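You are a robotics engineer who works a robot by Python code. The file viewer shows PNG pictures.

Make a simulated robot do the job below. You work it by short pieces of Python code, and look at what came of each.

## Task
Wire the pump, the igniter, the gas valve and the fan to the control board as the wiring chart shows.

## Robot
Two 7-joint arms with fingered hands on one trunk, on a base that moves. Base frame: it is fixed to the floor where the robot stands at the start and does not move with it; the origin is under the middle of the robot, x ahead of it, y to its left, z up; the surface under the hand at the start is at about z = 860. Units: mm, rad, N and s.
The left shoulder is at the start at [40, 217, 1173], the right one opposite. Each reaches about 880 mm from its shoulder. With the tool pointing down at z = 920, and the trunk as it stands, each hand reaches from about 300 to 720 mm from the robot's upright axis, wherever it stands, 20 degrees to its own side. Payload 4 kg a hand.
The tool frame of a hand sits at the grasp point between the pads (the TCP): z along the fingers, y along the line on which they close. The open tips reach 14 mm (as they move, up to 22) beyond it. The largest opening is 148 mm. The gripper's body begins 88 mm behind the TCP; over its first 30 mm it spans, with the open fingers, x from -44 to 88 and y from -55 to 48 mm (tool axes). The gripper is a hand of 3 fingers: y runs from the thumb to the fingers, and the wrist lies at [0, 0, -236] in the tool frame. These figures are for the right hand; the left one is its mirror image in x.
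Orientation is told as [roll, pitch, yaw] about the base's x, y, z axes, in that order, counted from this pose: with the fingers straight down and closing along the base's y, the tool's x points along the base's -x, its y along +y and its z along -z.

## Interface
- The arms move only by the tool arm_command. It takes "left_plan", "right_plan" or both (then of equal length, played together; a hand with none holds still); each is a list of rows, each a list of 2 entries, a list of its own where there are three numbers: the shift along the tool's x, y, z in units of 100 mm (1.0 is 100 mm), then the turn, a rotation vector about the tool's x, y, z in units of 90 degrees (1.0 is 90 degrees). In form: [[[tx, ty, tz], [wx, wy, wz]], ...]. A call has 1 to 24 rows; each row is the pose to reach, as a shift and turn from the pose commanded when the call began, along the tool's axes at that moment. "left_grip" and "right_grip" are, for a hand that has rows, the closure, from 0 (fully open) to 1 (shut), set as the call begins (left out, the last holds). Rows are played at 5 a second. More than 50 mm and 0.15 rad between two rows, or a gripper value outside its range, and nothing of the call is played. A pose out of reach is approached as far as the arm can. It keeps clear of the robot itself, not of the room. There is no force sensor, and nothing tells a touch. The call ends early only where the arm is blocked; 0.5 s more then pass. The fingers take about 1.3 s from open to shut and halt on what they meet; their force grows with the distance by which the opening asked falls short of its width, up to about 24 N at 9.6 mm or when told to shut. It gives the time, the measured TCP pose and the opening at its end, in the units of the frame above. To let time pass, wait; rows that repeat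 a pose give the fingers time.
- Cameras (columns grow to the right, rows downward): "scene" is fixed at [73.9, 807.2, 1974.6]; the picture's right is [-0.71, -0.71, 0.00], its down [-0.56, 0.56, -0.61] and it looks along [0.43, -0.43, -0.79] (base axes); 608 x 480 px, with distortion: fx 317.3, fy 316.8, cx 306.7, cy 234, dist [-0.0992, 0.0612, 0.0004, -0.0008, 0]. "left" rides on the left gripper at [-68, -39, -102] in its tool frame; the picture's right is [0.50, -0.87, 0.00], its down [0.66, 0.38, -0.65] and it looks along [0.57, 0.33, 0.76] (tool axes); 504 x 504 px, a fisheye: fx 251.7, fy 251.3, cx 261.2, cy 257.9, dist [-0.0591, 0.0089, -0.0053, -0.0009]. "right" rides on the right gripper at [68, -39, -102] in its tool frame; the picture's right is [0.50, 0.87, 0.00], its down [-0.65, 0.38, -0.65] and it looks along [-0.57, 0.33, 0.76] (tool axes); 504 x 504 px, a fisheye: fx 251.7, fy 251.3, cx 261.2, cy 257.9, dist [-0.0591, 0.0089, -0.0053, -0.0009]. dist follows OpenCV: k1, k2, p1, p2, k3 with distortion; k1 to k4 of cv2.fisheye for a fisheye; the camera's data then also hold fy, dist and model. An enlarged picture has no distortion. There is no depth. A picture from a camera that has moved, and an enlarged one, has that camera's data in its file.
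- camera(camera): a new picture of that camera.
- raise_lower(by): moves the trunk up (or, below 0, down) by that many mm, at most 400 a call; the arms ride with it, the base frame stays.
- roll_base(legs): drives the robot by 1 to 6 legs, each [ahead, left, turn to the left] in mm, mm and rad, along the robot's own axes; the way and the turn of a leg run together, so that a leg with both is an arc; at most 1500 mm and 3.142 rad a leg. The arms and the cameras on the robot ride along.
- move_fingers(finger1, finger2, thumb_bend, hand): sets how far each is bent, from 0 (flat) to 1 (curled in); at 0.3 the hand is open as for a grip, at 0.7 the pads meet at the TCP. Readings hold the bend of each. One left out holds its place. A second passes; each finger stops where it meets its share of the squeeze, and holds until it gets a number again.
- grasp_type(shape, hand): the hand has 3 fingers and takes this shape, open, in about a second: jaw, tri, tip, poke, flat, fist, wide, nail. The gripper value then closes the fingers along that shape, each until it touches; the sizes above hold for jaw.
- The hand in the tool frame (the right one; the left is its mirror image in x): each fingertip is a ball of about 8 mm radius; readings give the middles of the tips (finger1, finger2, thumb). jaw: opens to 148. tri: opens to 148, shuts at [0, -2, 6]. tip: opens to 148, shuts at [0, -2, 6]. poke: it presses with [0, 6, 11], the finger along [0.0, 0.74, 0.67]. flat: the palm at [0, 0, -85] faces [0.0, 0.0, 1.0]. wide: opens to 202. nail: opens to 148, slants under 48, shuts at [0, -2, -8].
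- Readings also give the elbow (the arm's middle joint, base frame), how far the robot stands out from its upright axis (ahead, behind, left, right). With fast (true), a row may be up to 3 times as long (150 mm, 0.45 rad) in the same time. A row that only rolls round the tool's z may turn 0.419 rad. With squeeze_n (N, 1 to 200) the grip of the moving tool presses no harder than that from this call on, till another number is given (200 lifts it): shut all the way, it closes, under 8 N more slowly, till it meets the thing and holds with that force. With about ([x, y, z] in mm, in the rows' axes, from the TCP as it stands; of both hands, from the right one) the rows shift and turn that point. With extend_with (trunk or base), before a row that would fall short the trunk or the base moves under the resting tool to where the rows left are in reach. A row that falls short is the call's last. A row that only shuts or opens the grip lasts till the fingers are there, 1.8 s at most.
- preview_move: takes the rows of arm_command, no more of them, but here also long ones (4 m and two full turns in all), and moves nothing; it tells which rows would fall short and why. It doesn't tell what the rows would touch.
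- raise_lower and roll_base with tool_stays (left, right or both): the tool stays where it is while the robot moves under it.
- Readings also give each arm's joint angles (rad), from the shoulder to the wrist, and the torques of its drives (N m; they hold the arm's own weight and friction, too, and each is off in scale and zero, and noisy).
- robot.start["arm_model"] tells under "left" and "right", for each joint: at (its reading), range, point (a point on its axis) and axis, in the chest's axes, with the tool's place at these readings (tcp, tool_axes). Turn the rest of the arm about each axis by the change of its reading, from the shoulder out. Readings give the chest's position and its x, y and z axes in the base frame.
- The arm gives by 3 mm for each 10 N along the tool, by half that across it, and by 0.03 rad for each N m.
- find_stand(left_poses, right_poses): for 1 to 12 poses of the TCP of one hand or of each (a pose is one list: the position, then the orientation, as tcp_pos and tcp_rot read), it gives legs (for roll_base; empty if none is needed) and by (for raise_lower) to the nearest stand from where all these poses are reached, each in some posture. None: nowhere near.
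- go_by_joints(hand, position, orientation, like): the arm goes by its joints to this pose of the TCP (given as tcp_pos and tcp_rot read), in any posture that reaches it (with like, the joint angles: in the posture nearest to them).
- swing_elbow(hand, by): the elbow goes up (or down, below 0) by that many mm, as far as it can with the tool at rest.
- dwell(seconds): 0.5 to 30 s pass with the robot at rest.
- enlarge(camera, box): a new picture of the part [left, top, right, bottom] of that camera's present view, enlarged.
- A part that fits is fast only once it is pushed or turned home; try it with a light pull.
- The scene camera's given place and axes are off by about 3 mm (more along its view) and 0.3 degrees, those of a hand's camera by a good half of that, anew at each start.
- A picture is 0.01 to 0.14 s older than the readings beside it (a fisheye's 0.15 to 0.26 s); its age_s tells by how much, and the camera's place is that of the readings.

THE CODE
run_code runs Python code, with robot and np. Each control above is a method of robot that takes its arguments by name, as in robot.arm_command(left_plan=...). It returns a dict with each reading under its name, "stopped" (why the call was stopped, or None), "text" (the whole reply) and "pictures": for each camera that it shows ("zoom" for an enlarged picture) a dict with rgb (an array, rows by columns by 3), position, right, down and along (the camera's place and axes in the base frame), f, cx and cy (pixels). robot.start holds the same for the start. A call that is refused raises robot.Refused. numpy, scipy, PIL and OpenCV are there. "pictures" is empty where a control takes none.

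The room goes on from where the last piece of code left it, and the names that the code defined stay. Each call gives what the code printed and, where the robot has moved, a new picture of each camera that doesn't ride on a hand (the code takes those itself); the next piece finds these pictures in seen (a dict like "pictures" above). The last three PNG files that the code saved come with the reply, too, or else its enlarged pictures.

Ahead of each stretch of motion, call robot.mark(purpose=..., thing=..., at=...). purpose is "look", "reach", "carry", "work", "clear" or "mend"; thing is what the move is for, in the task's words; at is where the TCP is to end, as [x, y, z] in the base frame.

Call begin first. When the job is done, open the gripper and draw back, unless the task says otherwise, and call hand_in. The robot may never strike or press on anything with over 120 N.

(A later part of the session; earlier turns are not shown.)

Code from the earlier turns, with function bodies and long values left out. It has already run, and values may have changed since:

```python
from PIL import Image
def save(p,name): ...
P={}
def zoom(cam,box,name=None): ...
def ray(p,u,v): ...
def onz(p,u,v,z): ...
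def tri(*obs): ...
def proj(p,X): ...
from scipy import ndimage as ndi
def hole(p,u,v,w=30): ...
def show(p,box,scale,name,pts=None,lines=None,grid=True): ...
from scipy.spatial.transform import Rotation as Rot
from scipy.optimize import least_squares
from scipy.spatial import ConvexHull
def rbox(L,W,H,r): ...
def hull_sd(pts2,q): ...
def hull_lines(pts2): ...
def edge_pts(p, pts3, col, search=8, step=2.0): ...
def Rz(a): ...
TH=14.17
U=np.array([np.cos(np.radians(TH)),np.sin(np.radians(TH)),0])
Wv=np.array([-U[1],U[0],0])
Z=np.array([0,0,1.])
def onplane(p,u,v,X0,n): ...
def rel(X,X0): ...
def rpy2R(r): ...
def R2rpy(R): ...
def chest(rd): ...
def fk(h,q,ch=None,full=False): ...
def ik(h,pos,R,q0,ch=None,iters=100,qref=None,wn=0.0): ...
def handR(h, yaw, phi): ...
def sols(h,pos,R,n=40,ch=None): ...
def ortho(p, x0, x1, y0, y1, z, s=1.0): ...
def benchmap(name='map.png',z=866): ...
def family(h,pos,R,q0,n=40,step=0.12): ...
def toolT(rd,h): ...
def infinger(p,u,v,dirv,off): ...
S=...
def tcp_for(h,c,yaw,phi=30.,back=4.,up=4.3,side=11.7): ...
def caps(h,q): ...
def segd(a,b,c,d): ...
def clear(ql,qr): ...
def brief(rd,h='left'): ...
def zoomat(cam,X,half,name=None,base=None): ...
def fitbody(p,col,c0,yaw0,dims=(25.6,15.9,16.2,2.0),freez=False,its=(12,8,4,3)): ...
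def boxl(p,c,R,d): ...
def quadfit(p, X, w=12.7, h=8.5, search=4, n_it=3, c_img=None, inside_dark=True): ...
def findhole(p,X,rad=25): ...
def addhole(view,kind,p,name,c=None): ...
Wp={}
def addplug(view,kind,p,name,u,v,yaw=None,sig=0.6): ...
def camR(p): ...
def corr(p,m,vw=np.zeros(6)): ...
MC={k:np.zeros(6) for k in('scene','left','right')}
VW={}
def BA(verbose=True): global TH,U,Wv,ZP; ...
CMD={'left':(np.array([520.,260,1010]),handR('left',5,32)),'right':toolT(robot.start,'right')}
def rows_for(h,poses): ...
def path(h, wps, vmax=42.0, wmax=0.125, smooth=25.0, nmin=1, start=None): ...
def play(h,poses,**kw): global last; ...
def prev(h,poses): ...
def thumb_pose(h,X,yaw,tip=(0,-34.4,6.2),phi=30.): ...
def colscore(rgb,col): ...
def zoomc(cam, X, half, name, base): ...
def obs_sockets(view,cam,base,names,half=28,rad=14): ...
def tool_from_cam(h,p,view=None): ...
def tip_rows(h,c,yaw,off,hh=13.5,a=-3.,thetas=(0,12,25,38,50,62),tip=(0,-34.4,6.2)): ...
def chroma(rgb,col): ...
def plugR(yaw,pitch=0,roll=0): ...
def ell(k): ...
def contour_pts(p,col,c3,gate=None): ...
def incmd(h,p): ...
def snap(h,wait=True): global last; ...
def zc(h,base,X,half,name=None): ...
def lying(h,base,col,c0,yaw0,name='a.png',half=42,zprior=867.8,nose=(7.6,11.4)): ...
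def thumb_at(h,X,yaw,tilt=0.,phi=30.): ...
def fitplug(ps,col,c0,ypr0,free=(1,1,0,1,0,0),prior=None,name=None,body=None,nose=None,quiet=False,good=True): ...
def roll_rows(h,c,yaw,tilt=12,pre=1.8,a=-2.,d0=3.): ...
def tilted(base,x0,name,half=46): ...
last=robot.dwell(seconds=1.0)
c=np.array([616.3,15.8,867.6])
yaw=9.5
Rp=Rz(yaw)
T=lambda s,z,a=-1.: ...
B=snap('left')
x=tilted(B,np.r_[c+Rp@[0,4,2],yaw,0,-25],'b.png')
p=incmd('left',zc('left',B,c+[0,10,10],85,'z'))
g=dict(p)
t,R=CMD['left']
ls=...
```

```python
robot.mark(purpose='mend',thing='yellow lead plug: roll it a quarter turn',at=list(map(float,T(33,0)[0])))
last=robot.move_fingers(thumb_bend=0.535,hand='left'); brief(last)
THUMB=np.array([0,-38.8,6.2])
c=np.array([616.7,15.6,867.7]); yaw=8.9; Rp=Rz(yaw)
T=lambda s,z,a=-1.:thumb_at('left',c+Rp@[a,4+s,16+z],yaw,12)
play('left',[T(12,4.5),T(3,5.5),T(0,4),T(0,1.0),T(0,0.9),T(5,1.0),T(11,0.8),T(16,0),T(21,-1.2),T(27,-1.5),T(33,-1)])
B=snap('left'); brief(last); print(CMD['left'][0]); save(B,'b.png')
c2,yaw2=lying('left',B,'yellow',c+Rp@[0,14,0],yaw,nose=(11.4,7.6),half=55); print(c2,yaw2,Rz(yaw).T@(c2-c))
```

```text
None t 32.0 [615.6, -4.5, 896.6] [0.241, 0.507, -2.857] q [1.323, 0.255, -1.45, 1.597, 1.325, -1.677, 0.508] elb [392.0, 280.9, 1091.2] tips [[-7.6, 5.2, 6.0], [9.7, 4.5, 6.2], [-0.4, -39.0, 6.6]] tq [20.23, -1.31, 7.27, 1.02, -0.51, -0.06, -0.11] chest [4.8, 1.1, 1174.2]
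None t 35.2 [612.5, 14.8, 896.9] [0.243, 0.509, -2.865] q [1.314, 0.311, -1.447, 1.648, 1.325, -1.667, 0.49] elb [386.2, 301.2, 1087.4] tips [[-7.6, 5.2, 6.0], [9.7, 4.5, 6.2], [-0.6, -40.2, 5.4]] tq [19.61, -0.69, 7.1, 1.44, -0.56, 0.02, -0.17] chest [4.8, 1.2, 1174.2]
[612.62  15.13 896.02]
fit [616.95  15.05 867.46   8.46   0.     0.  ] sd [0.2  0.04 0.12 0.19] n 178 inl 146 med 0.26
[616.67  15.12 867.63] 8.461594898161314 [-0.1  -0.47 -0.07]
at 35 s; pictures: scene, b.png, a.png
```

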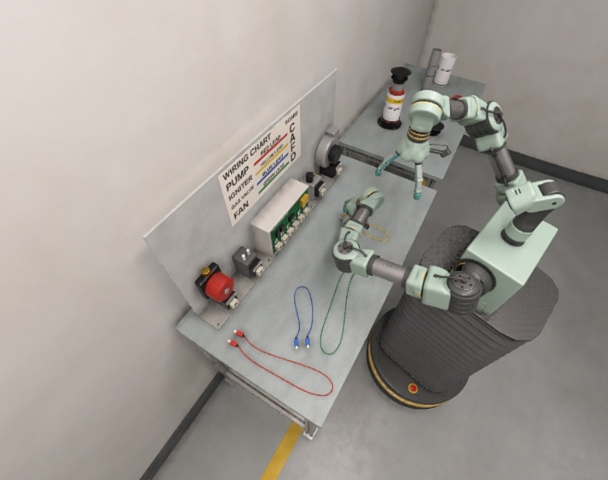

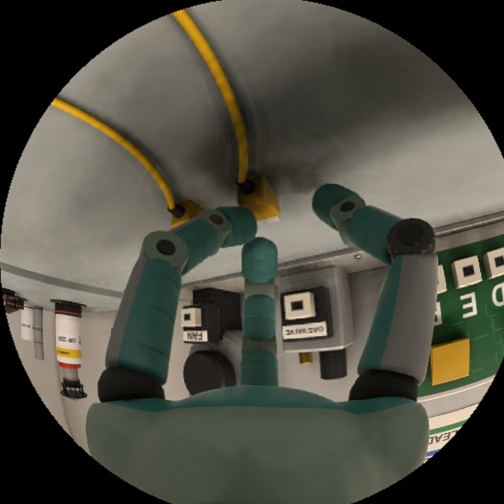

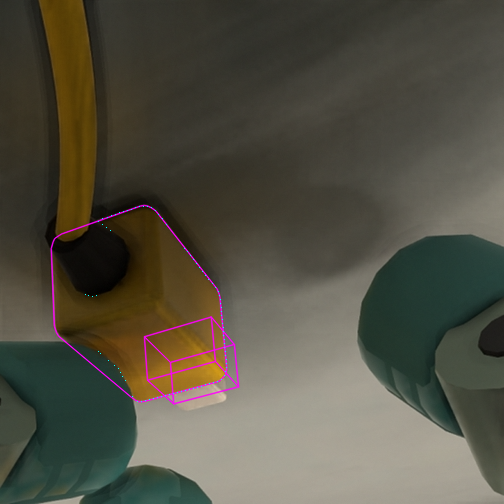

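```python
F1=np.array([-9.2,5.2,6.1])
def tip_at(h,tip,X,yaw,tilt=0.,phi=30.):
    sg=1 if h=='left' else -1
    R=Rot.from_rotvec(Rz(yaw)[:,0]*np.radians(-sg*tilt)).as_matrix()@handR(h,yaw,phi)
    return np.array(X)-R@tip,R
c,yaw=lying('left',B,'yellow',np.array([622.9,-33.8,867.7]),5.7); print(c,yaw)
c=np.array([622.6,-33.9,867.7]); yaw=5.7; Rp=Rz(yaw)
T=lambda s,z,a=0.:tip_at('left',F1,c+Rp@[a,-3.5-s,16+z],yaw)
robot.mark(purpose='mend',thing='yellow lead plug: roll it a quarter turn',at=list(map(float,T(25,1)[0])))
p0,R0_=CMD['left']; mid=((p0+T(0,8)[0])/2+[0,0,7],tip_at('left',F1,c,7,6)[1])
ps=path('left',[mid,T(0,8)],vmax=22,smooth=6)+[T(0,5)]
print(np.array([p+R@THUMB for p,R in ps])); play('left',ps)
B=snap('left'); brief(last); print(CMD['left'][0]); save(B,'b.png')
c1,yaw1=lying('left',B,'yellow',c,yaw,half=50); print(c1,yaw1,Rp.T@(c1-c))
```

```text
fit [623.83 -33.5  867.31   5.72   0.     0.  ] sd [0.37 0.28 0.28 0.54] n 207 inl 94 med 0.42
[623.41 -33.23 867.56] 5.718568256121178
[[612.68  44.94 887.08]
 [618.17  30.39 894.9 ]
 [623.78  14.94 896.27]
 [626.56   7.2  896.21]
 [626.56   7.2  893.21]]
None t 37.1 [627.0, -31.9, 898.6] [0.005, 0.523, -3.038] q [1.384, 0.079, -1.513, 1.379, 1.419, -1.792, 0.408] elb [400.8, 213.7, 1108.4] tips [[-7.6, 5.2, 6.0], [9.7, 4.5, 6.2], [-0.6, -40.2, 5.4]] tq [20.81, -1.18, 6.74, 1.05, -0.51, -0.19, -0.14] chest [4.9, 0.7, 1174.2]
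[627.32 -31.72 898.58]
fit [623.08 -32.96 867.8    5.63   0.     0.  ] sd [0.13 0.04 0.11 0.13] n 288 inl 217 med 0.23
[623.08 -32.96 867.8 ] 5.634391083989665 [0.57 0.89 0.1 ]
at 37 s; pictures: scene, b.png, a.png
```

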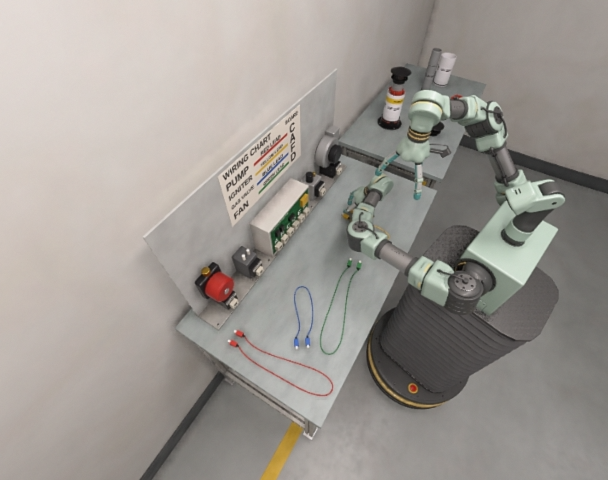

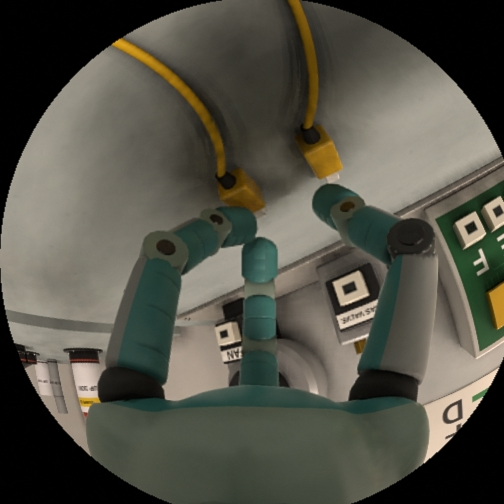

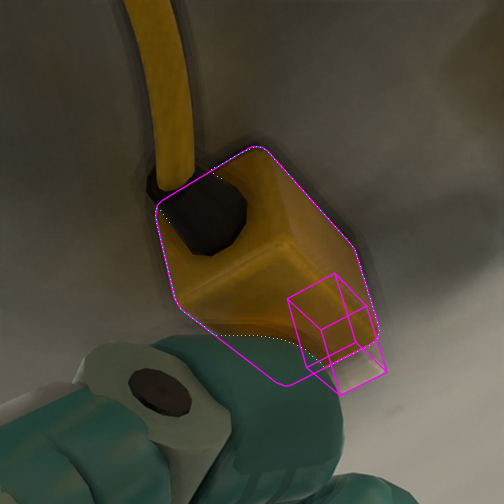

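```python
c=c1.copy(); yaw=yaw1; Rp=Rz(yaw)
T=lambda s,z,a=0.:tip_at('left',F1,c+Rp@[a,-3.5-s,16+z],yaw)
play('left',[T(0,2),T(0,0.3)])
B=snap('left'); brief(last); print(CMD['left'][0]); x=tilted(B,np.r_[c,yaw,0,0],'a.png'); print(Rp.T@(x[:3]-c))
```

```text
None t 39.2 [628.7, -30.0, 892.9] [0.005, 0.523, -3.038] q [1.377, 0.082, -1.515, 1.375, 1.408, -1.784, 0.4] elb [398.5, 216.9, 1106.3] tips [[-8.2, 4.6, 5.7], [9.7, 4.5, 6.2], [-0.6, -40.2, 5.4]] tq [20.47, -1.6, 6.65, 0.87, -0.53, -0.2, -0.12] chest [4.9, 0.7, 1174.2]
[627.81 -30.79 893.98]
fit [622.74 -33.81 866.93   5.54  -0.07  -0.09] sd [0.23 0.07 0.19 0.19 0.43 0.24] n 272 inl 214 med 0.27
[-0.42 -0.81 -0.87]
at 39 s; pictures: scene, a.png
```

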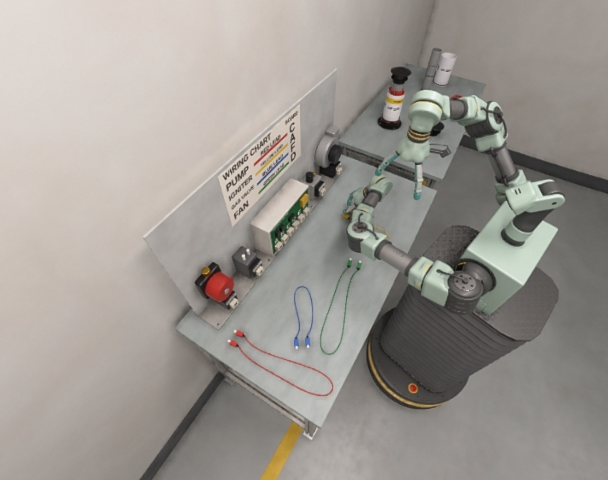

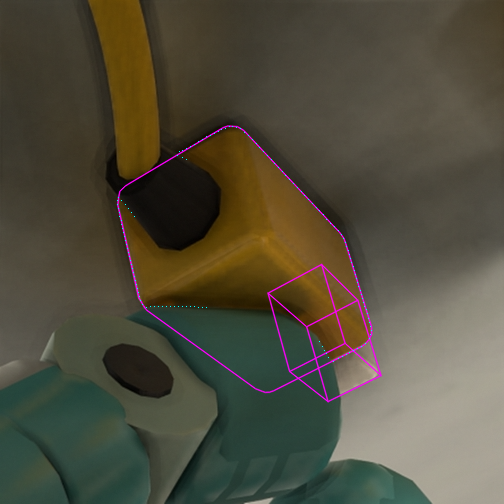

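```python
play('left',[T(0,-0.7),T(3,-0.7),T(7.5,-0.7),T(12,-1.1),T(16.5,-2.0),T(21,-3.2),T(26,-3.5),T(31,-2.5)]); brief(last)
B=snap('left'); brief(last); print(CMD['left'][0]); save(B,'b.png')
c2,yaw2=lying('left',B,'yellow',c+Rp@[0,-14,0],yaw,nose=(11.4,7.6),half=55); print(c2,yaw2,Rz(yaw).T@(c2-c))
```

```text
None t 41.4 [630.3, -62.1, 889.5] [0.005, 0.523, -3.038] q [1.372, -0.009, -1.513, 1.269, 1.391, -1.766, 0.38] elb [400.9, 184.1, 1106.4] tips [[-8.6, 4.6, 6.2], [9.7, 4.5, 6.2], [-0.6, -40.2, 5.4]] tq [21.33, -2.07, 6.54, 0.99, -0.45, -0.21, -0.09] chest [4.9, 0.4, 1174.2]
None t 41.9 [630.1, -62.0, 890.0] [0.005, 0.523, -3.038] q [1.374, -0.009, -1.513, 1.271, 1.393, -1.768, 0.382] elb [398.3, 182.9, 1106.5] tips [[-8.6, 4.6, 6.2], [9.7, 4.5, 6.2], [-0.6, -40.2, 5.4]] tq [21.21, -1.47, 6.34, 0.81, -0.52, -0.16, -0.18] chest [4.9, 0.5, 1174.2]
[630.85 -61.64 891.18]
fit [624.39 -37.23 867.13   5.29   0.     0.  ] sd [0.12 0.02 0.08 0.12] n 281 inl 226 med 0.25
[623.94 -37.21 867.47] 5.287504610598636 [ 0.44 -4.31 -0.33]
at 42 s; pictures: scene, b.png, a.png
```

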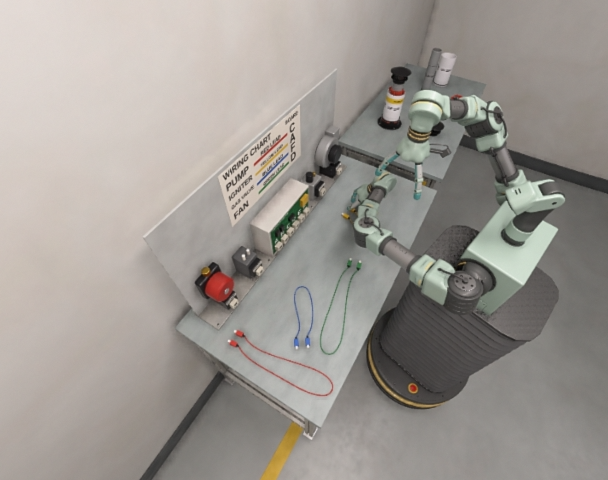

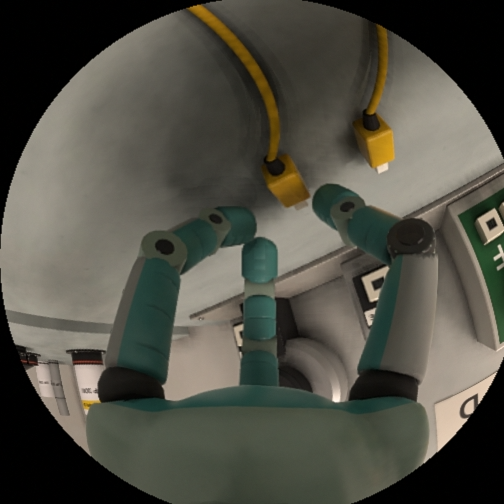

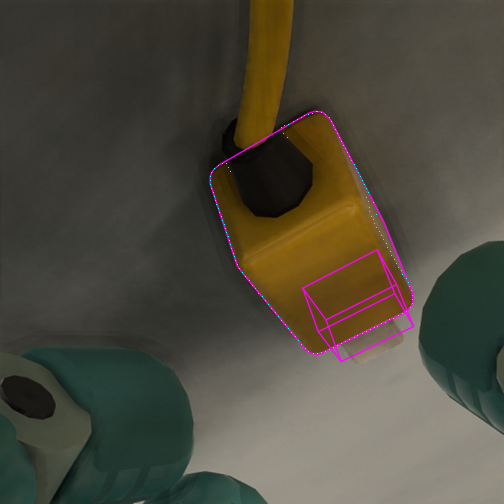

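```python
c=np.array([623.9,-37.4,867.4]); yaw=5.3; Rp=Rz(yaw)
T=lambda s,z,a=0.:tip_at('left',F1,c+Rp@[a,-4.-s,16+z],yaw)
robot.mark(purpose='mend',thing='yellow lead plug: roll it a quarter turn',at=list(map(float,T(20,-3)[0])))
play('left',[T(16,3),T(5,4.5),T(0,3),T(0,-0.5),T(0,-1.2),T(3,-1.2),T(6,-1.2),T(8,-1.3)]); brief(last)
B=snap('left'); brief(last); print(CMD['left'][0]); x=tilted(B,np.r_[c+Rp@[0,-3,2],yaw,0,18],'a.png'); print(Rp.T@(x[:3]-c))
```

```text
None t 44.1 [629.6, -43.8, 894.6] [0.005, 0.525, -3.045] q [1.374, 0.047, -1.508, 1.333, 1.398, -1.775, 0.38] elb [400.3, 202.2, 1105.6] tips [[-8.4, 8.9, 6.2], [9.7, 4.5, 6.2], [-0.6, -40.2, 5.4]] tq [18.3, -1.93, 5.68, 0.3, 0.03, -0.08, -0.19] chest [4.4, 0.6, 1174.2]
None t 44.7 [629.5, -43.1, 892.6] [0.002, 0.522, -3.046] q [1.372, 0.047, -1.51, 1.335, 1.398, -1.773, 0.38] elb [400.7, 203.7, 1104.8] tips [[-12.0, 5.7, 6.4], [9.7, 4.5, 6.2], [-0.6, -40.2, 5.4]] tq [21.42, -1.44, 6.61, 1.17, -0.48, -0.23, -0.1] chest [4.9, 0.7, 1174.2]
[629.42 -43.72 891.98]
fit [623.05 -34.97 867.32   4.72  -0.9    0.51] sd [0.22 0.05 0.18 0.18 0.42 0.29] n 318 inl 262 med 0.23
[-0.63  2.5  -0.08]
at 45 s; pictures: scene, a.png
```

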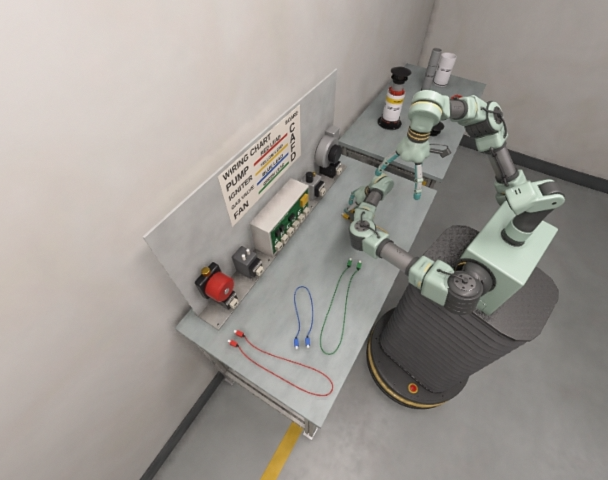

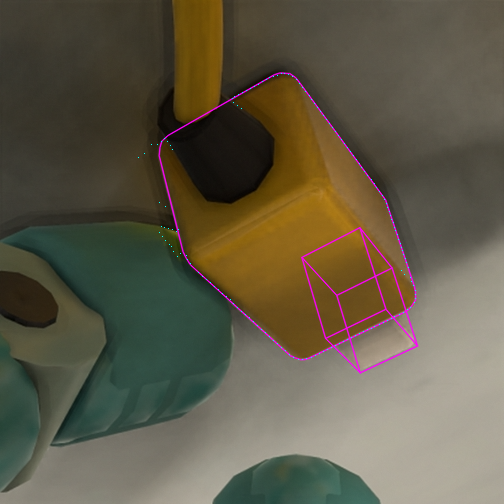

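```python
c=np.array([623.1,-35.0,867.4]); yaw=4.7; Rp=Rz(yaw)
FM=np.array([0,5.2,6.1])
G=lambda l,z,a=-3.5:tip_at('left',FM,c+Rp@[a,l,z],yaw)
g=G(-19,6.3)
print(Rp.T@(g[0]+g[1]@F1-c),Rp.T@(g[0]+g[1]@THUMB-c), Rp.T@(CMD['left'][0]+CMD['left'][1]@FM-c))
robot.mark(purpose='reach',thing='yellow lead plug',at=list(map(float,g[0])))
play('left',[G(-19,19,3),G(-20,13,-2),G(-19.5,8),g])
B=snap('left'); brief(last); print(CMD['left'][0])
c1,yaw1=lying('left',B,'yellow',c,yaw,half=55); print(c1,yaw1,Rp.T@(c1-c))
```

```text
[-11.47 -19.     1.7 ] [-3.45 25.    6.21] [  8.69 -14.37  19.3 ]
None t 46.4 [617.6, -48.3, 879.3] [0.002, 0.523, -3.054] q [1.351, 0.045, -1.525, 1.365, 1.379, -1.775, 0.412] elb [398.5, 203.6, 1098.4] tips [[-9.1, 5.2, 5.8], [9.7, 4.5, 6.2], [-0.6, -40.2, 5.4]] tq [20.77, -1.66, 6.76, 0.59, -0.48, -0.2, -0.15] chest [4.8, 0.6, 1174.2]
[617.7  -49.29 878.98]
fit [623.11 -34.29 866.91   5.15   0.     0.  ] sd [0.21 0.04 0.11 0.2 ] n 252 inl 177 med 0.54
[622.33 -34.19 867.36] 5.148675232462218 [-0.7   0.87 -0.04]
at 46 s; pictures: scene, a.png
```

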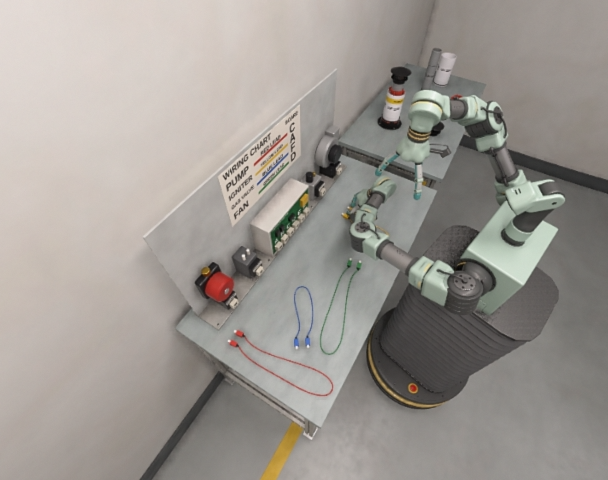

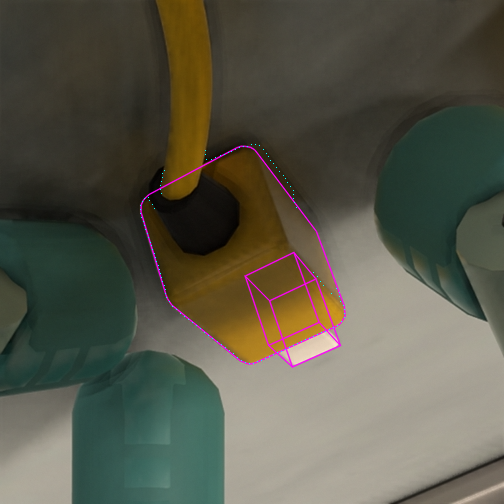

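```python
play('left',[G(-16.5,5.5)],squeeze_n=14)
last=robot.move_fingers(finger1=0.70,finger2=0.70,thumb_bend=0.70,hand='left'); brief(last)
B=snap('left'); print(last['text'][:300])
def held_view(h,base,x0,col,name,half=55,nose=(7.6,11.4),prior=[3,3,3,8,8,10]):
    p=incmd(h,zc(h,base,x0[:3],half,'lastzoom'))
    return fitplug(p,col,x0[:3],x0[3:],free=(1,1,1,1,1,1),prior=prior,name=name,nose=nose)
x=held_view('left',B,np.r_[c1,yaw1,0,0],'yellow','a.png'); print(Rp.T@(x[:3]-c))
t,R=CMD['left']; print('tips in plug frame',(np.array(last['left_fingertips'])@R.T+t-x[:3])@plugR(*x[3:]))
p=incmd('left',zc('left',B,c+[0,0,10],95,'z')); g=dict(p); g['rgb']=(255*(p['rgb']/255.)**0.7).astype(np.uint8); ls=[]
for cc in np.array(last['left_fingertips'])@R.T+t: ls+=hull_lines(proj(p,cc+8*S))
show(g,(0,0,504,504),2,'b.png',lines=ls,grid=False)
```

```text
None t 48.4 [616.8, -46.3, 881.0] [0.002, 0.523, -3.054] q [1.349, 0.052, -1.527, 1.375, 1.379, -1.778, 0.417] elb [398.3, 204.3, 1097.8] tips [[-7.2, 7.5, 6.9], [7.9, 7.2, 7.2], [0.4, -20.9, 10.7]] tq [20.45, -2.4, 6.4, 0.8, -0.37, -0.03, -0.15] chest [4.7, 0.7, 1174.2]
time_s: 48.9
left_tcp_pos: [616.7, -46.8, 881.1]
left_tcp_rot: [0.002, 0.523, -3.054]
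left_opening: 13.3
left_shape: fingers
left_bend: [0.7, 0.7, 0.67]
left_fingertips: [[-6.5, 4.1, 6.0], [6.7, 4.3, 5.8], [-0.3, -23.5, 11.1]]
left_joint angles: [1.349, 0.051, -1.527, 1.375, 1.379, -1.778, 0.417]
le
fit [620.22 -37.23 868.69   6.58   3.14  -0.36] sd [0.52 0.14 0.3  0.43 0.49 0.48] n 190 inl 76 med 0.25
[-3.05 -1.99  1.29]
tips in plug frame [[ -6.61 -13.21   0.6 ]
 [  4.32 -13.83   7.98]
 [  2.27  14.12  -0.06]]
at 49 s; pictures: scene, a.png, b.png
```

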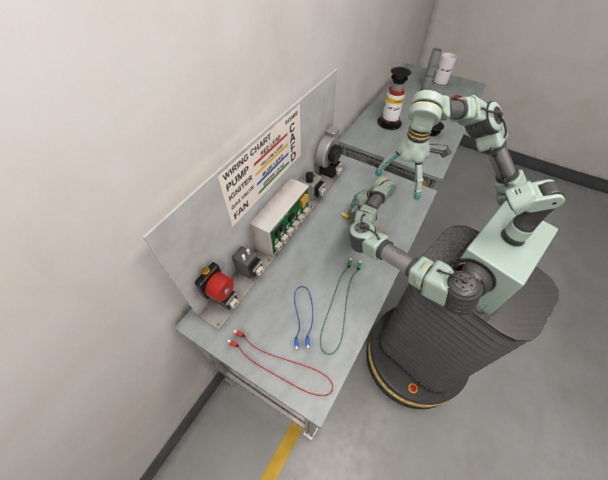

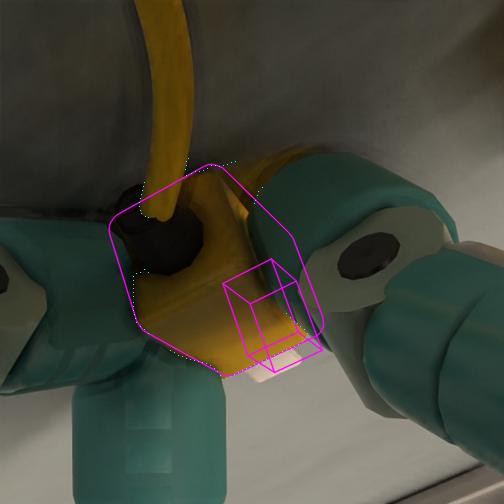

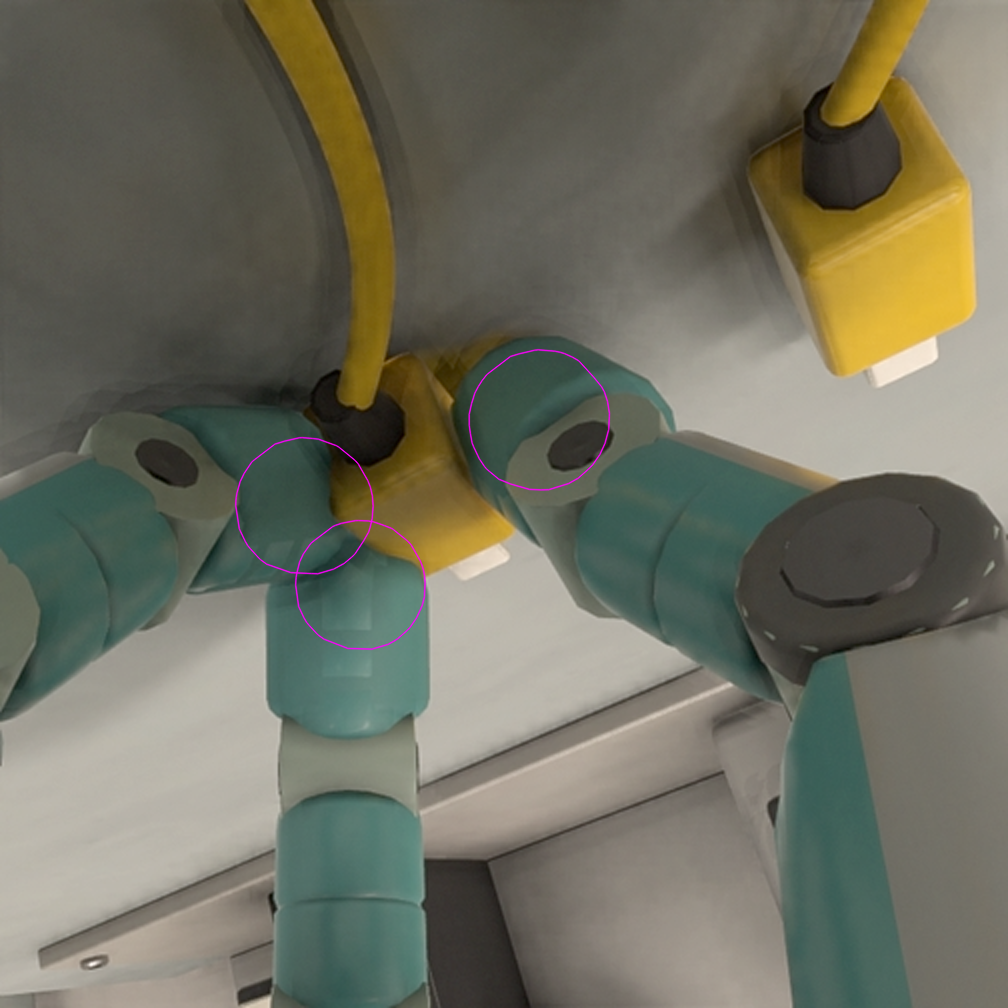

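```python
t,R=CMD['left']
c_h=np.array([621.5,-37.0,866.5]); 
HP=(R.T@(c_h-t),R.T@Rz(5.5))   # plug in the tool frame
print(HP)
def pose_for_plug(cw,Rw,hp=None):
    hp=hp or HP; R=Rw@hp[1].T; return cw-R@hp[0],R
OFFC=np.array([1.8,-1.2,0.])
so=pose_for_plug(Wp['A']+OFFC-(23+30)*U,Rz(TH))
ps=path('left',[(t+[0,0,55],R),(so[0]-25*U-60*Wv+[0,0,22],so[1]),so],vmax=40,smooth=18); print(np.array([p for p,R_ in ps]))
robot.mark(purpose='carry',thing='yellow lead plug to board socket A',at=list(map(float,so[0]+40*U)))
play('left',ps)
B=snap('left'); brief(last); save(B,'b.png')
t,R=CMD['left']; cw=t+R@HP[0]
p=incmd('left',zc('left',B,cw+20*U,75,'h1')); g=dict(p); g['rgb']=(255*(p['rgb']/255.)**0.8).astype(np.uint8)
show(g,(0,0,504,504),2,'a.png',lines=boxl(p,cw,Rz(TH),[26,16,16])+boxl(p,cw+18*U,Rz(TH),[10,7.6,11.4]))
```

```text
(array([-1.69, -9.44, 12.51]), array([[ 0.87, -0.01,  0.5 ],
       [-0.01, -1.  ,  0.  ],
       [ 0.5 , -0.01, -0.87]]))
[[617.5  -46.74 893.42]
 [617.38 -42.07 923.23]
 [616.56  -7.39 934.91]
 [615.65  30.66 936.71]
 [614.73  68.71 938.44]
 [613.82 106.76 940.18]
 [612.91 144.82 941.91]
 [612.   182.87 943.64]
 [611.09 220.92 945.38]
 [610.48 259.   946.45]
 [613.1  296.34 940.21]
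 [617.2  325.01 930.72]
 [619.31 339.3  925.84]]
None t 53.4 [619.8, 338.5, 926.1] [0.001, 0.521, -2.906] q [1.342, 0.904, -1.361, 1.712, 1.461, -1.611, -0.024] elb [282.5, 485.4, 1124.3] tips [[-6.8, 3.3, 5.7], [7.3, 3.5, 6.2], [-0.3, -23.5, 11.1]] tq [16.98, 1.77, 7.45, 0.19, -0.48, 0.0, -0.16] chest [5.2, 1.9, 1175.3]
at 53 s; pictures: scene, b.png, a.png
```

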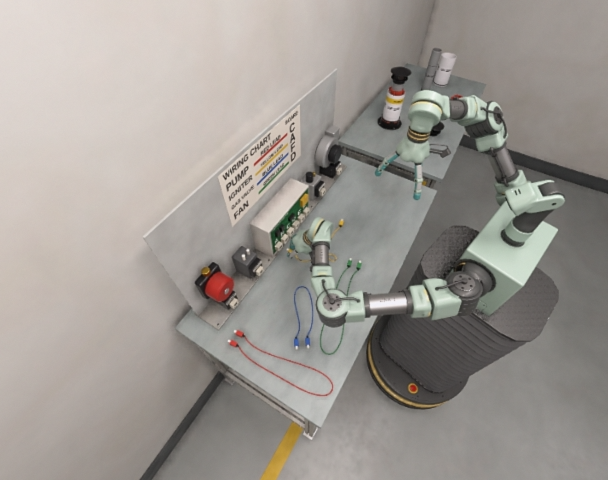

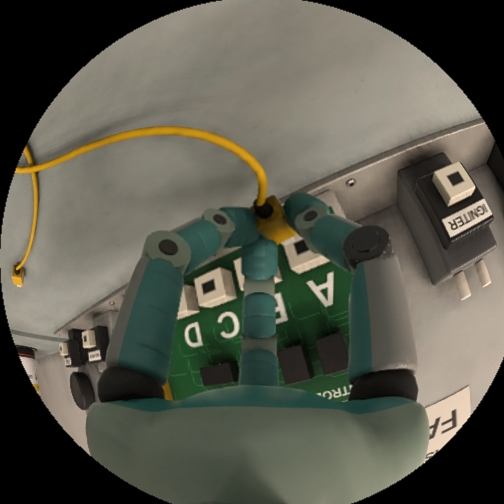

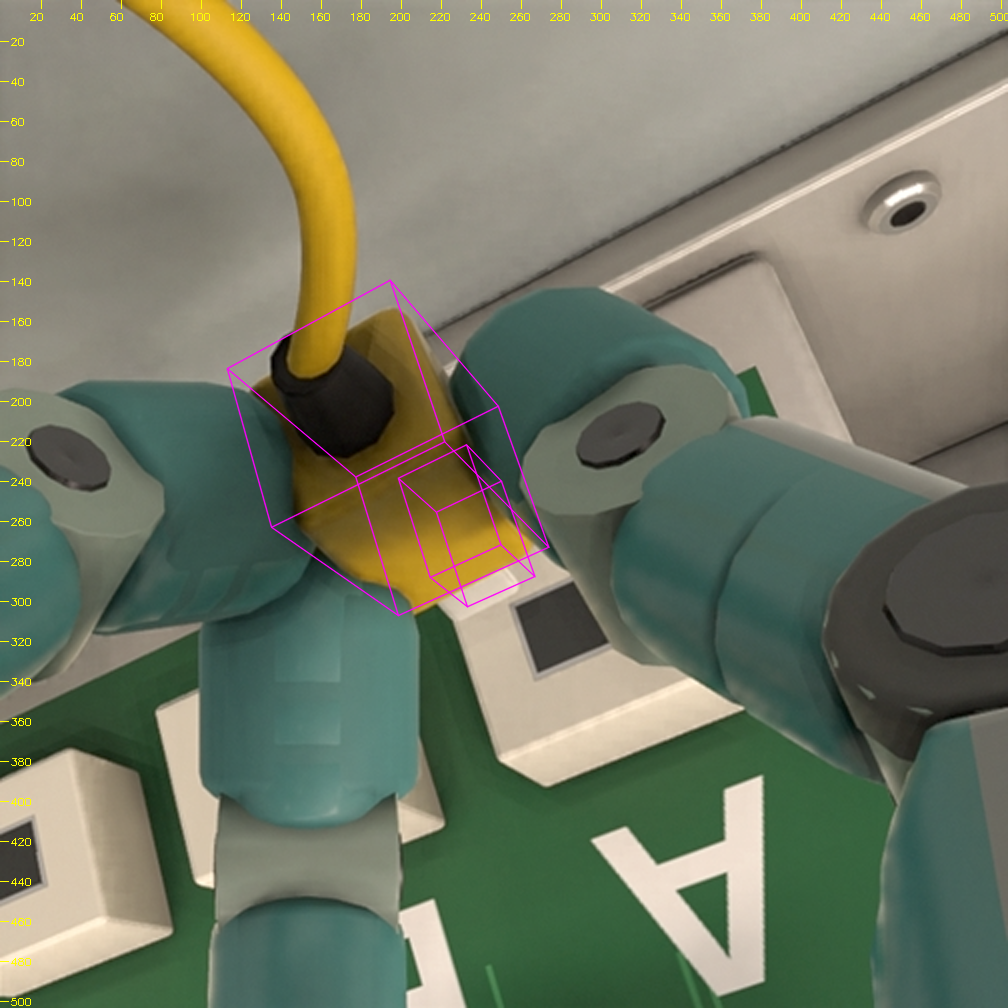

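```python
sc=robot.camera(camera='scene')['pictures']['scene']; rc=robot.camera(camera='right')['pictures']['right']
a=zoomc('scene',cw+20*U-OFFC,16,'s5',sc); b=zoomc('right',cw+20*U-OFFC,30,'r5',rc)
Image.fromarray(np.hstack([np.pad(a['rgb'],((0,24),(0,0),(0,0))),b['rgb']])).save('a.png')
p=zc('left',B,cw+4*U,38,'h2'); g=dict(p); g['rgb']=(255*(p['rgb']/255.)**0.65).astype(np.uint8)
show(g,(0,0,504,504),2,'b.png')
acc=benchmap('c.png')
```

```text
at 53 s; pictures: a.png, b.png, c.png
```

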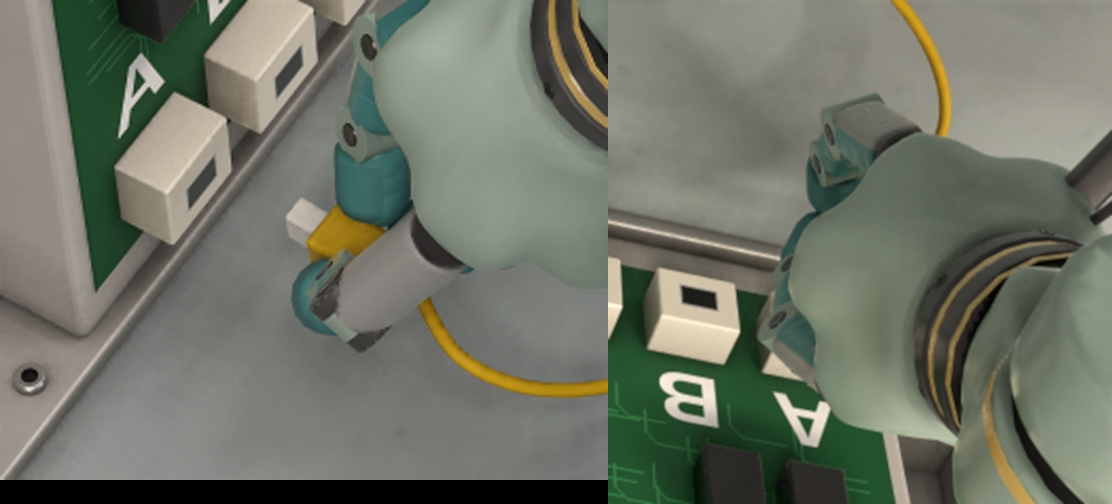

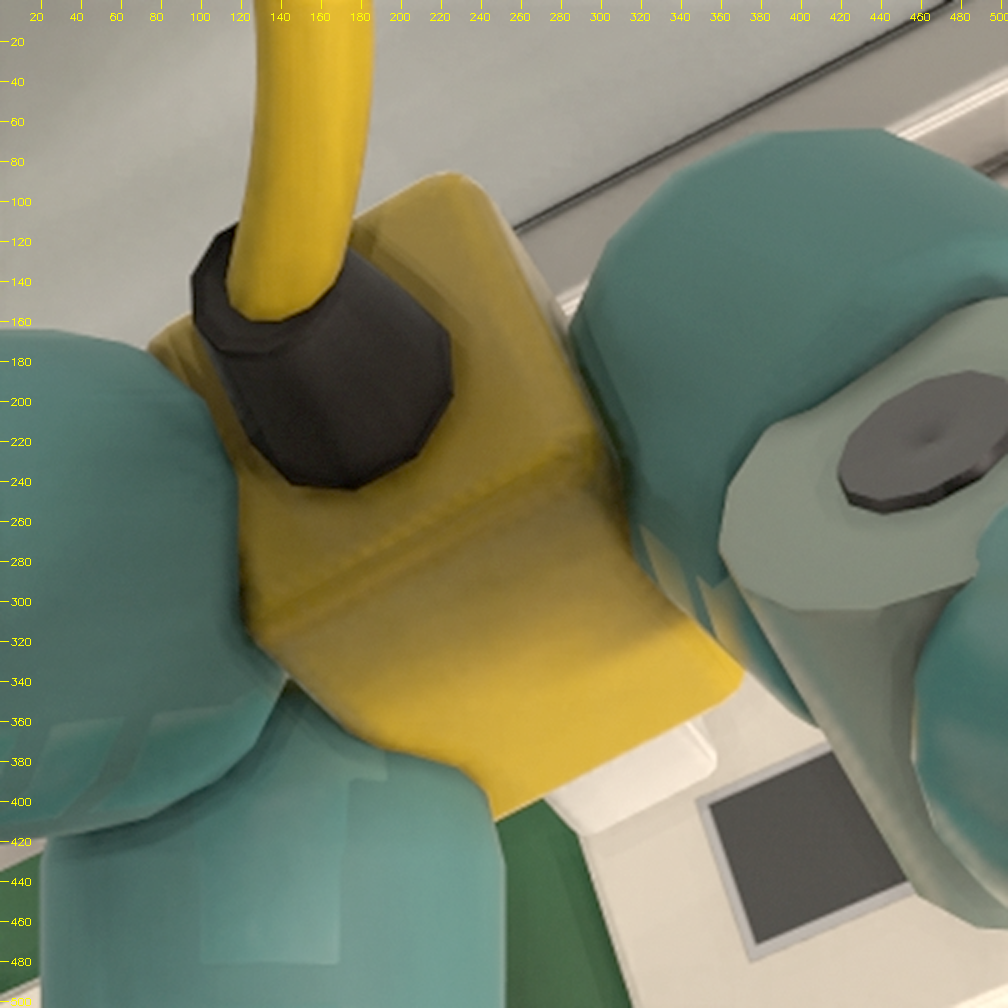

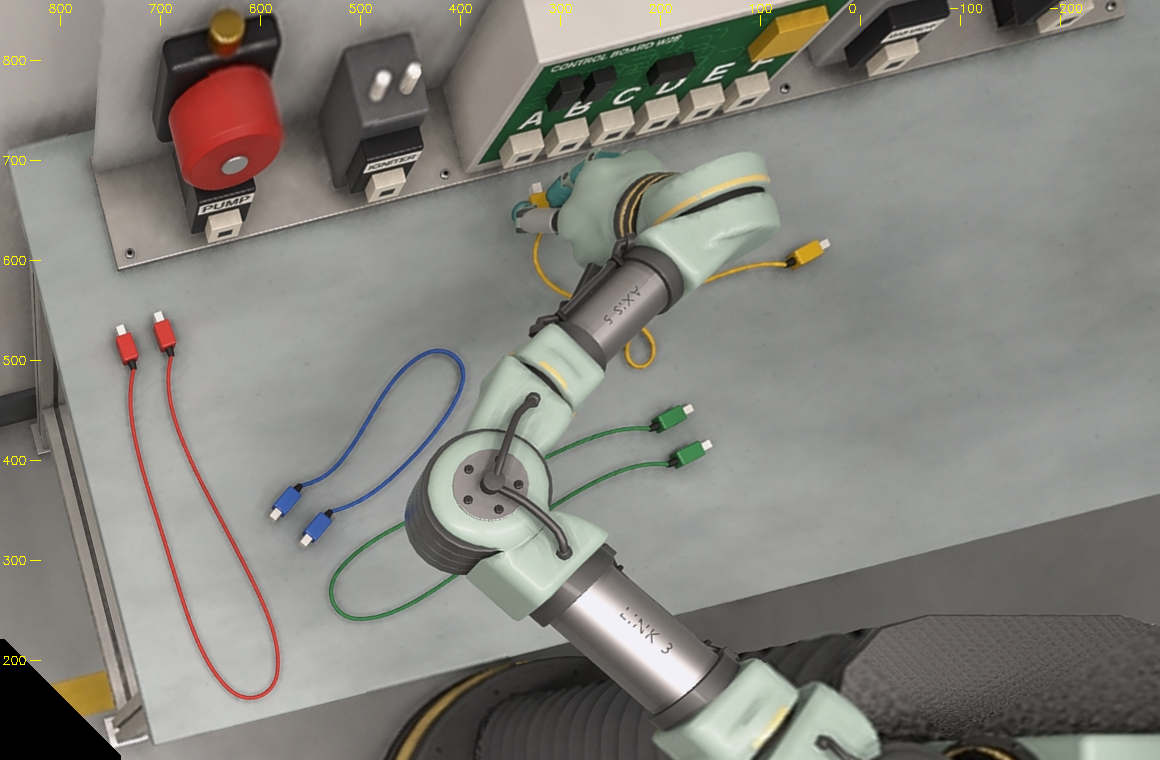

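```python
HW,HH=13.1,9.0
def hole_corners(k): return np.array([Wp[k]+a*HW/2*Wv+b*HH/2*Z for a,b in [(-1,-1),(1,-1),(1,1),(-1,1)]])
def hole_edges(p,pc,k,search):
    q=proj(pc,hole_corners(k)); f=ndi.gaussian_filter(p['rgb'].astype(float),(0.6,0.6,0)); g=f.mean(2); out=[]
    ts=np.arange(-search,search+.01,0.25)
    for i in range(4):
        a,b=q[i],q[(i+1)%4]; t_=(b-a)/np.linalg.norm(b-a); n=np.array([t_[1],-t_[0]])
        if (a-q.mean(0))@n<0: n=-n
        for s in np.linspace(0.15,0.85,12):
            xy=a+(b-a)*s+ts[:,None]*n
            if xy.min()<1 or xy[:,0].max()>g.shape[1]-2 or xy[:,1].max()>g.shape[0]-2: continue
            pr=ndi.map_coordinates(g,[xy[:,1],xy[:,0]],order=1); d=np.gradient(ndi.gaussian_filter1d(pr,2)); j=int(np.argmax(d))
            if j<8 or j>len(ts)-9: continue
            ci=f[int(xy[j-8,1]),int(xy[j-8,0])]; co=f[int(xy[min(j+8,len(ts)-1),1]),int(xy[min(j+8,len(ts)-1),0])]
            if co.mean()<1.5*ci.mean() or co.mean()-ci.mean()<25: continue
            if np.ptp(ci)>0.22*ci.max()+6 or co[1]>co[0]+6 or co[0]-co[2]>0.3*co[0]: continue
            w=d[j-1:j+2]; dj=0.5*(w[0]-w[2])/(w[0]-2*w[1]+w[2]-1e-9)
            out.append((i,*(xy[j]+0.25*dj*n)))
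    return np.array(out).reshape(-1,3)
def locate(h,base,names,name=None,half=28,guess=None):
    # pose of the hand camera from the socket mouths; returns a correction (world shift, mrad)
    pics={}
    for k in names:
        u,v=proj(corr(base,MC[h]),Wp[k])[0]
        if np.hypot(u-261,v-258)>235: continue
        pics[k]=zoomc(h,Wp[k],half,None,base)
    vw=np.zeros(6) if guess is None else guess.copy()
    for smm,fs in ((3.5,6),(1.5,2),(0.6,1)):
        E={}
        for k,p in pics.items():
            pc=corr(p,MC[h],vw); q=proj(pc,hole_corners(k)); pm=np.linalg.norm(q[1]-q[0])/HW
            E[k]=(hole_edges(p,pc,k,max(smm*pm,3.5)),pm)
        def res(z,raw=False):
            r=[]
            for k,p in pics.items():
                e,pm=E[k]
                if len(e)==0: continue
                q=proj(corr(p,MC[h],z),hole_corners(k)); a=q[e[:,0].astype(int)]; b=q[(e[:,0].astype(int)+1)%4]; t_=(b-a)/np.linalg.norm(b-a,axis=1)[:,None]
                r.append(((e[:,1]-a[:,0])*t_[:,1]-(e[:,2]-a[:,1])*t_[:,0])/max(0.6,0.12*pm))
            r=np.concatenate(r)
            if raw: return r
            return np.r_[np.sign(r)*fs*np.sqrt(np.log1p((r/fs)**2))*0.6,z/[2,2,2,2,2,2]]
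        s=least_squares(res,vw); vw=s.x
    r=res(vw,True); sd=np.sqrt(np.diag(np.linalg.inv(s.jac.T@s.jac)))
    print('locate',vw,'sd',sd,{k:len(E[k][0]) for k in E},'med',np.median(abs(r)).round(2))
    if name:
        ims=[]
        for k,p in pics.items():
            q=proj(corr(p,MC[h],vw),hole_corners(k)); im=show(p,(0,0,504,504),1,None,lines=list(zip(q,np.roll(q,1,0))),pts=E[k][0][:,1:],grid=False); ims.append(im[100:404,100:404])
        Image.fromarray(np.hstack(ims)).save(name)
    return vw
vw=locate('left',B,['A','C','IGN','GAS','FAN'],'a.png')
ph=corr(P['h2'],MC['left'],vw); psn=corr(P['s5'],MC['scene'])
tt,Rt=tool_from_cam('left',B); tt=tt+vw[:3]; print('true - cmd',tt-CMD['left'][0])
x=fitplug([ph,psn],'yellow',tt+Rt@HP[0],[TH,0,0],free=(1,1,1,1,1,1),prior=[3,3,3,8,8,8],name='b.png',nose=(7.6,11.4))
print(rel(x[:3],Wp['A']))
print(proj(psn,hole_corners('A')).mean(0), quadfit(psn,Wp['A'])[1])
```

```text
locate [-2.15 -0.08 -0.27  0.82 -0.38  0.62] sd [0.13 0.07 0.33 0.52 1.89 0.2 ] {'A': 29, 'C': 48, 'IGN': 48, 'GAS': 48, 'FAN': 36} med 0.55
true - cmd [-1.66  0.35  0.36]
fit [622.25 349.33 914.62   6.84  -1.95  -7.92] sd [0.16 0.04 0.11 0.31 0.38 0.34] n 405 inl 141 med 0.82
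[-51.16  -1.97   0.47]
[201.3  182.02] [201.4  182.32]
at 53 s; pictures: a.png, b.png
```

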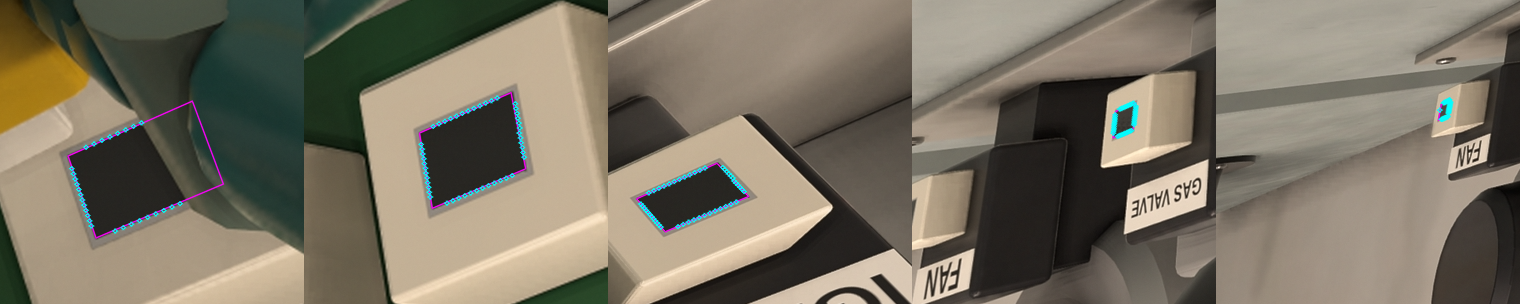

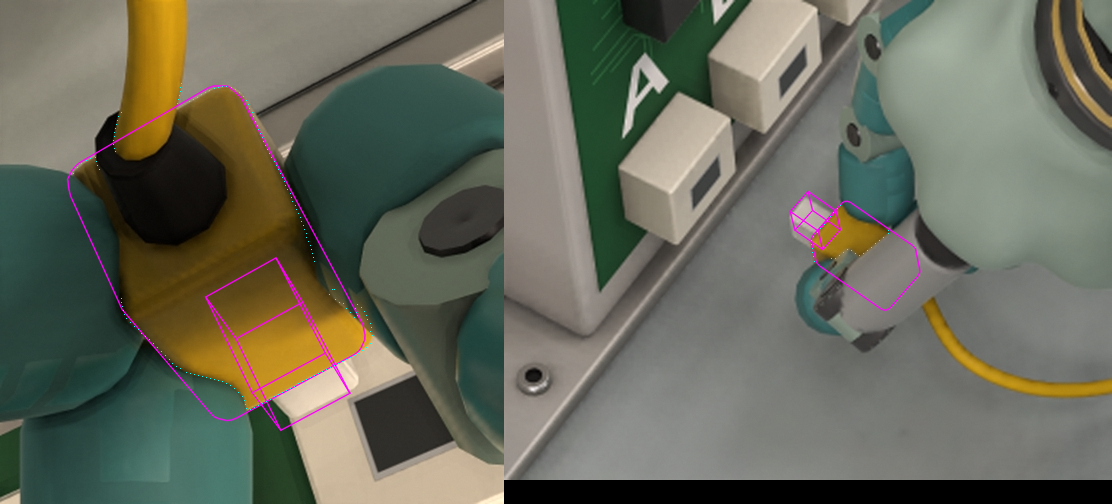

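```python
ang=np.linspace(0,2*np.pi,24,endpoint=False)
def boot(r0,r1,L): return np.vstack([np.stack([np.full(24,-13.),r0*np.cos(ang),r0*np.sin(ang)],1),np.stack([np.full(24,-13.-L),r1*np.cos(ang),r1*np.sin(ang)],1)])
def nosepts(L,w,hh,r=0.6): return rbox(L+2,w,hh,r)+[13+L/2-1,0,0]
def gam(p,g=0.65):
    q=dict(p); q['rgb']=(255*(p['rgb']/255.)**g).astype(np.uint8); return q
def dark_contour(p,gate,pm,thr=None):
    f=ndi.gaussian_filter(p['rgb'].astype(float),(0.7,0.7,0)); v=f.max(2); sat=np.ptp(f,axis=2)/(v+10)
    out=[]; h=ConvexHull(gate); vv=gate[h.vertices]; vv=np.vstack([vv,vv[:1]]); d=np.r_[0,np.cumsum(np.linalg.norm(np.diff(vv,axis=0),axis=1))]
    s=np.arange(0,d[-1],3.); c=np.stack([np.interp(s,d,vv[:,0]),np.interp(s,d,vv[:,1])],1); t=np.roll(c,-1,0)-np.roll(c,1,0); t/=np.linalg.norm(t,axis=1)[:,None]; n=np.stack([t[:,1],-t[:,0]],1)
    if ((c-c.mean(0))*n).sum()<0: n=-n
    ts=np.arange(-1.3*pm,1.3*pm,0.25); lg=np.log(v+5)
    for ci,ni in zip(c,n):
        xy=ci+ts[:,None]*ni
        if xy.min()<2 or xy.max()>501: continue
        pr=ndi.map_coordinates(v,[xy[:,1],xy[:,0]],order=1); dd=np.gradient(ndi.gaussian_filter1d(pr,2)); j=int(np.argmax(dd))
        if j<10 or j>len(ts)-11: continue
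        a=xy[j-10].round().astype(int); b=xy[j+10].round().astype(int)
        if v[a[1],a[0]]>65 or sat[a[1],a[0]]>0.3 or v[b[1],b[0]]<1.35*v[a[1],a[0]]+5: continue
        out.append(xy[j])
    return np.array(out).reshape(-1,2)
views=[(corr(P['l2_y1'],MC['left'],VW['L2']),Wp['y1'],8),(corr(P['l2_y2'],MC['left'],VW['L2']),Wp['y2'],8),(corr(P['l3b_y2'],MC['left']),np.array([616,11.3,868.5]),8),(corr(P['l1_g'],MC['left'],VW['L1']),Wp['g1'],-63)]
XS=[fitplug(p,'green' if y<0 else 'yellow',c_,[y,0,0],free=(1,1,1,1,0,0)) for p,c_,y in views]
bd=np.array([4.3,3.,8.])
for it in range(3):
    Es=[dark_contour(p,proj(p,boot(*bd)@plugR(*x_[3:]).T+x_[:3]),p['f']/((x_[:3]-p['position'])@p['along'])) for (p,_,_),x_ in zip(views,XS)]
    s=least_squares(lambda z:np.concatenate([hull_sd(proj(p,boot(*z)@plugR(*x_[3:]).T+x_[:3]),E) for (p,_,_),x_,E in zip(views,XS,Es) if len(E)]),bd,loss='cauchy'); bd=s.x; print(bd,[len(E) for E in Es],np.median(abs(s.fun)))
ims=[]
for (p,_,_),x_,E in zip(views[:3],XS,Es):
    Rp=plugR(*x_[3:]); ims.append(show(gam(p),(0,0,504,504),1,None,lines=hull_lines(proj(p,boot(*bd)@Rp.T+x_[:3]))+hull_lines(proj(p,nosepts(10,8,12,0.8)@Rp.T+x_[:3])),grid=False))
Image.fromarray(np.hstack(ims)).save('a.png')
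p=views[2][0]; x_=XS[2]; q=proj(p,x_[:3]+plugR(*x_[3:])@[20,0,5])[0].astype(int)
show(gam(p,0.9),(q[0]-70,q[1]-60,q[0]+70,q[1]+50),6,'b.png',lines=hull_lines(proj(p,nosepts(10,8,12,0.8)@plugR(*x_[3:]).T+x_[:3])))
show(P['s5'],(270,180,400,290),7,'c.png')
```

```text
fit [621.04 -27.3  867.25   7.86   0.     0.  ] sd [0.12 0.02 0.11 0.09] n 301 inl 280 med 0.28
fit [615.9   12.62 866.85   7.79   0.     0.  ] sd [0.14 0.05 0.13 0.11] n 263 inl 210 med 0.34
fit [616.06  11.33 868.72   7.81   0.     0.  ] sd [0.11 0.06 0.08 0.11] n 287 inl 256 med 0.21
fit [437.37 195.09 863.17 -62.5    0.     0.  ] sd [0.14 0.44 0.77 0.27] n 140 inl 119 med 0.48
[4.37 2.91 9.01] [50, 29, 43, 18] 0.464298020710217
[4.37 2.9  9.05] [52, 33, 46, 12] 0.4727773244135278
[4.37 2.91 9.02] [53, 32, 47, 12] 0.40649284794690743
at 53 s; pictures: a.png, b.png, c.png
```

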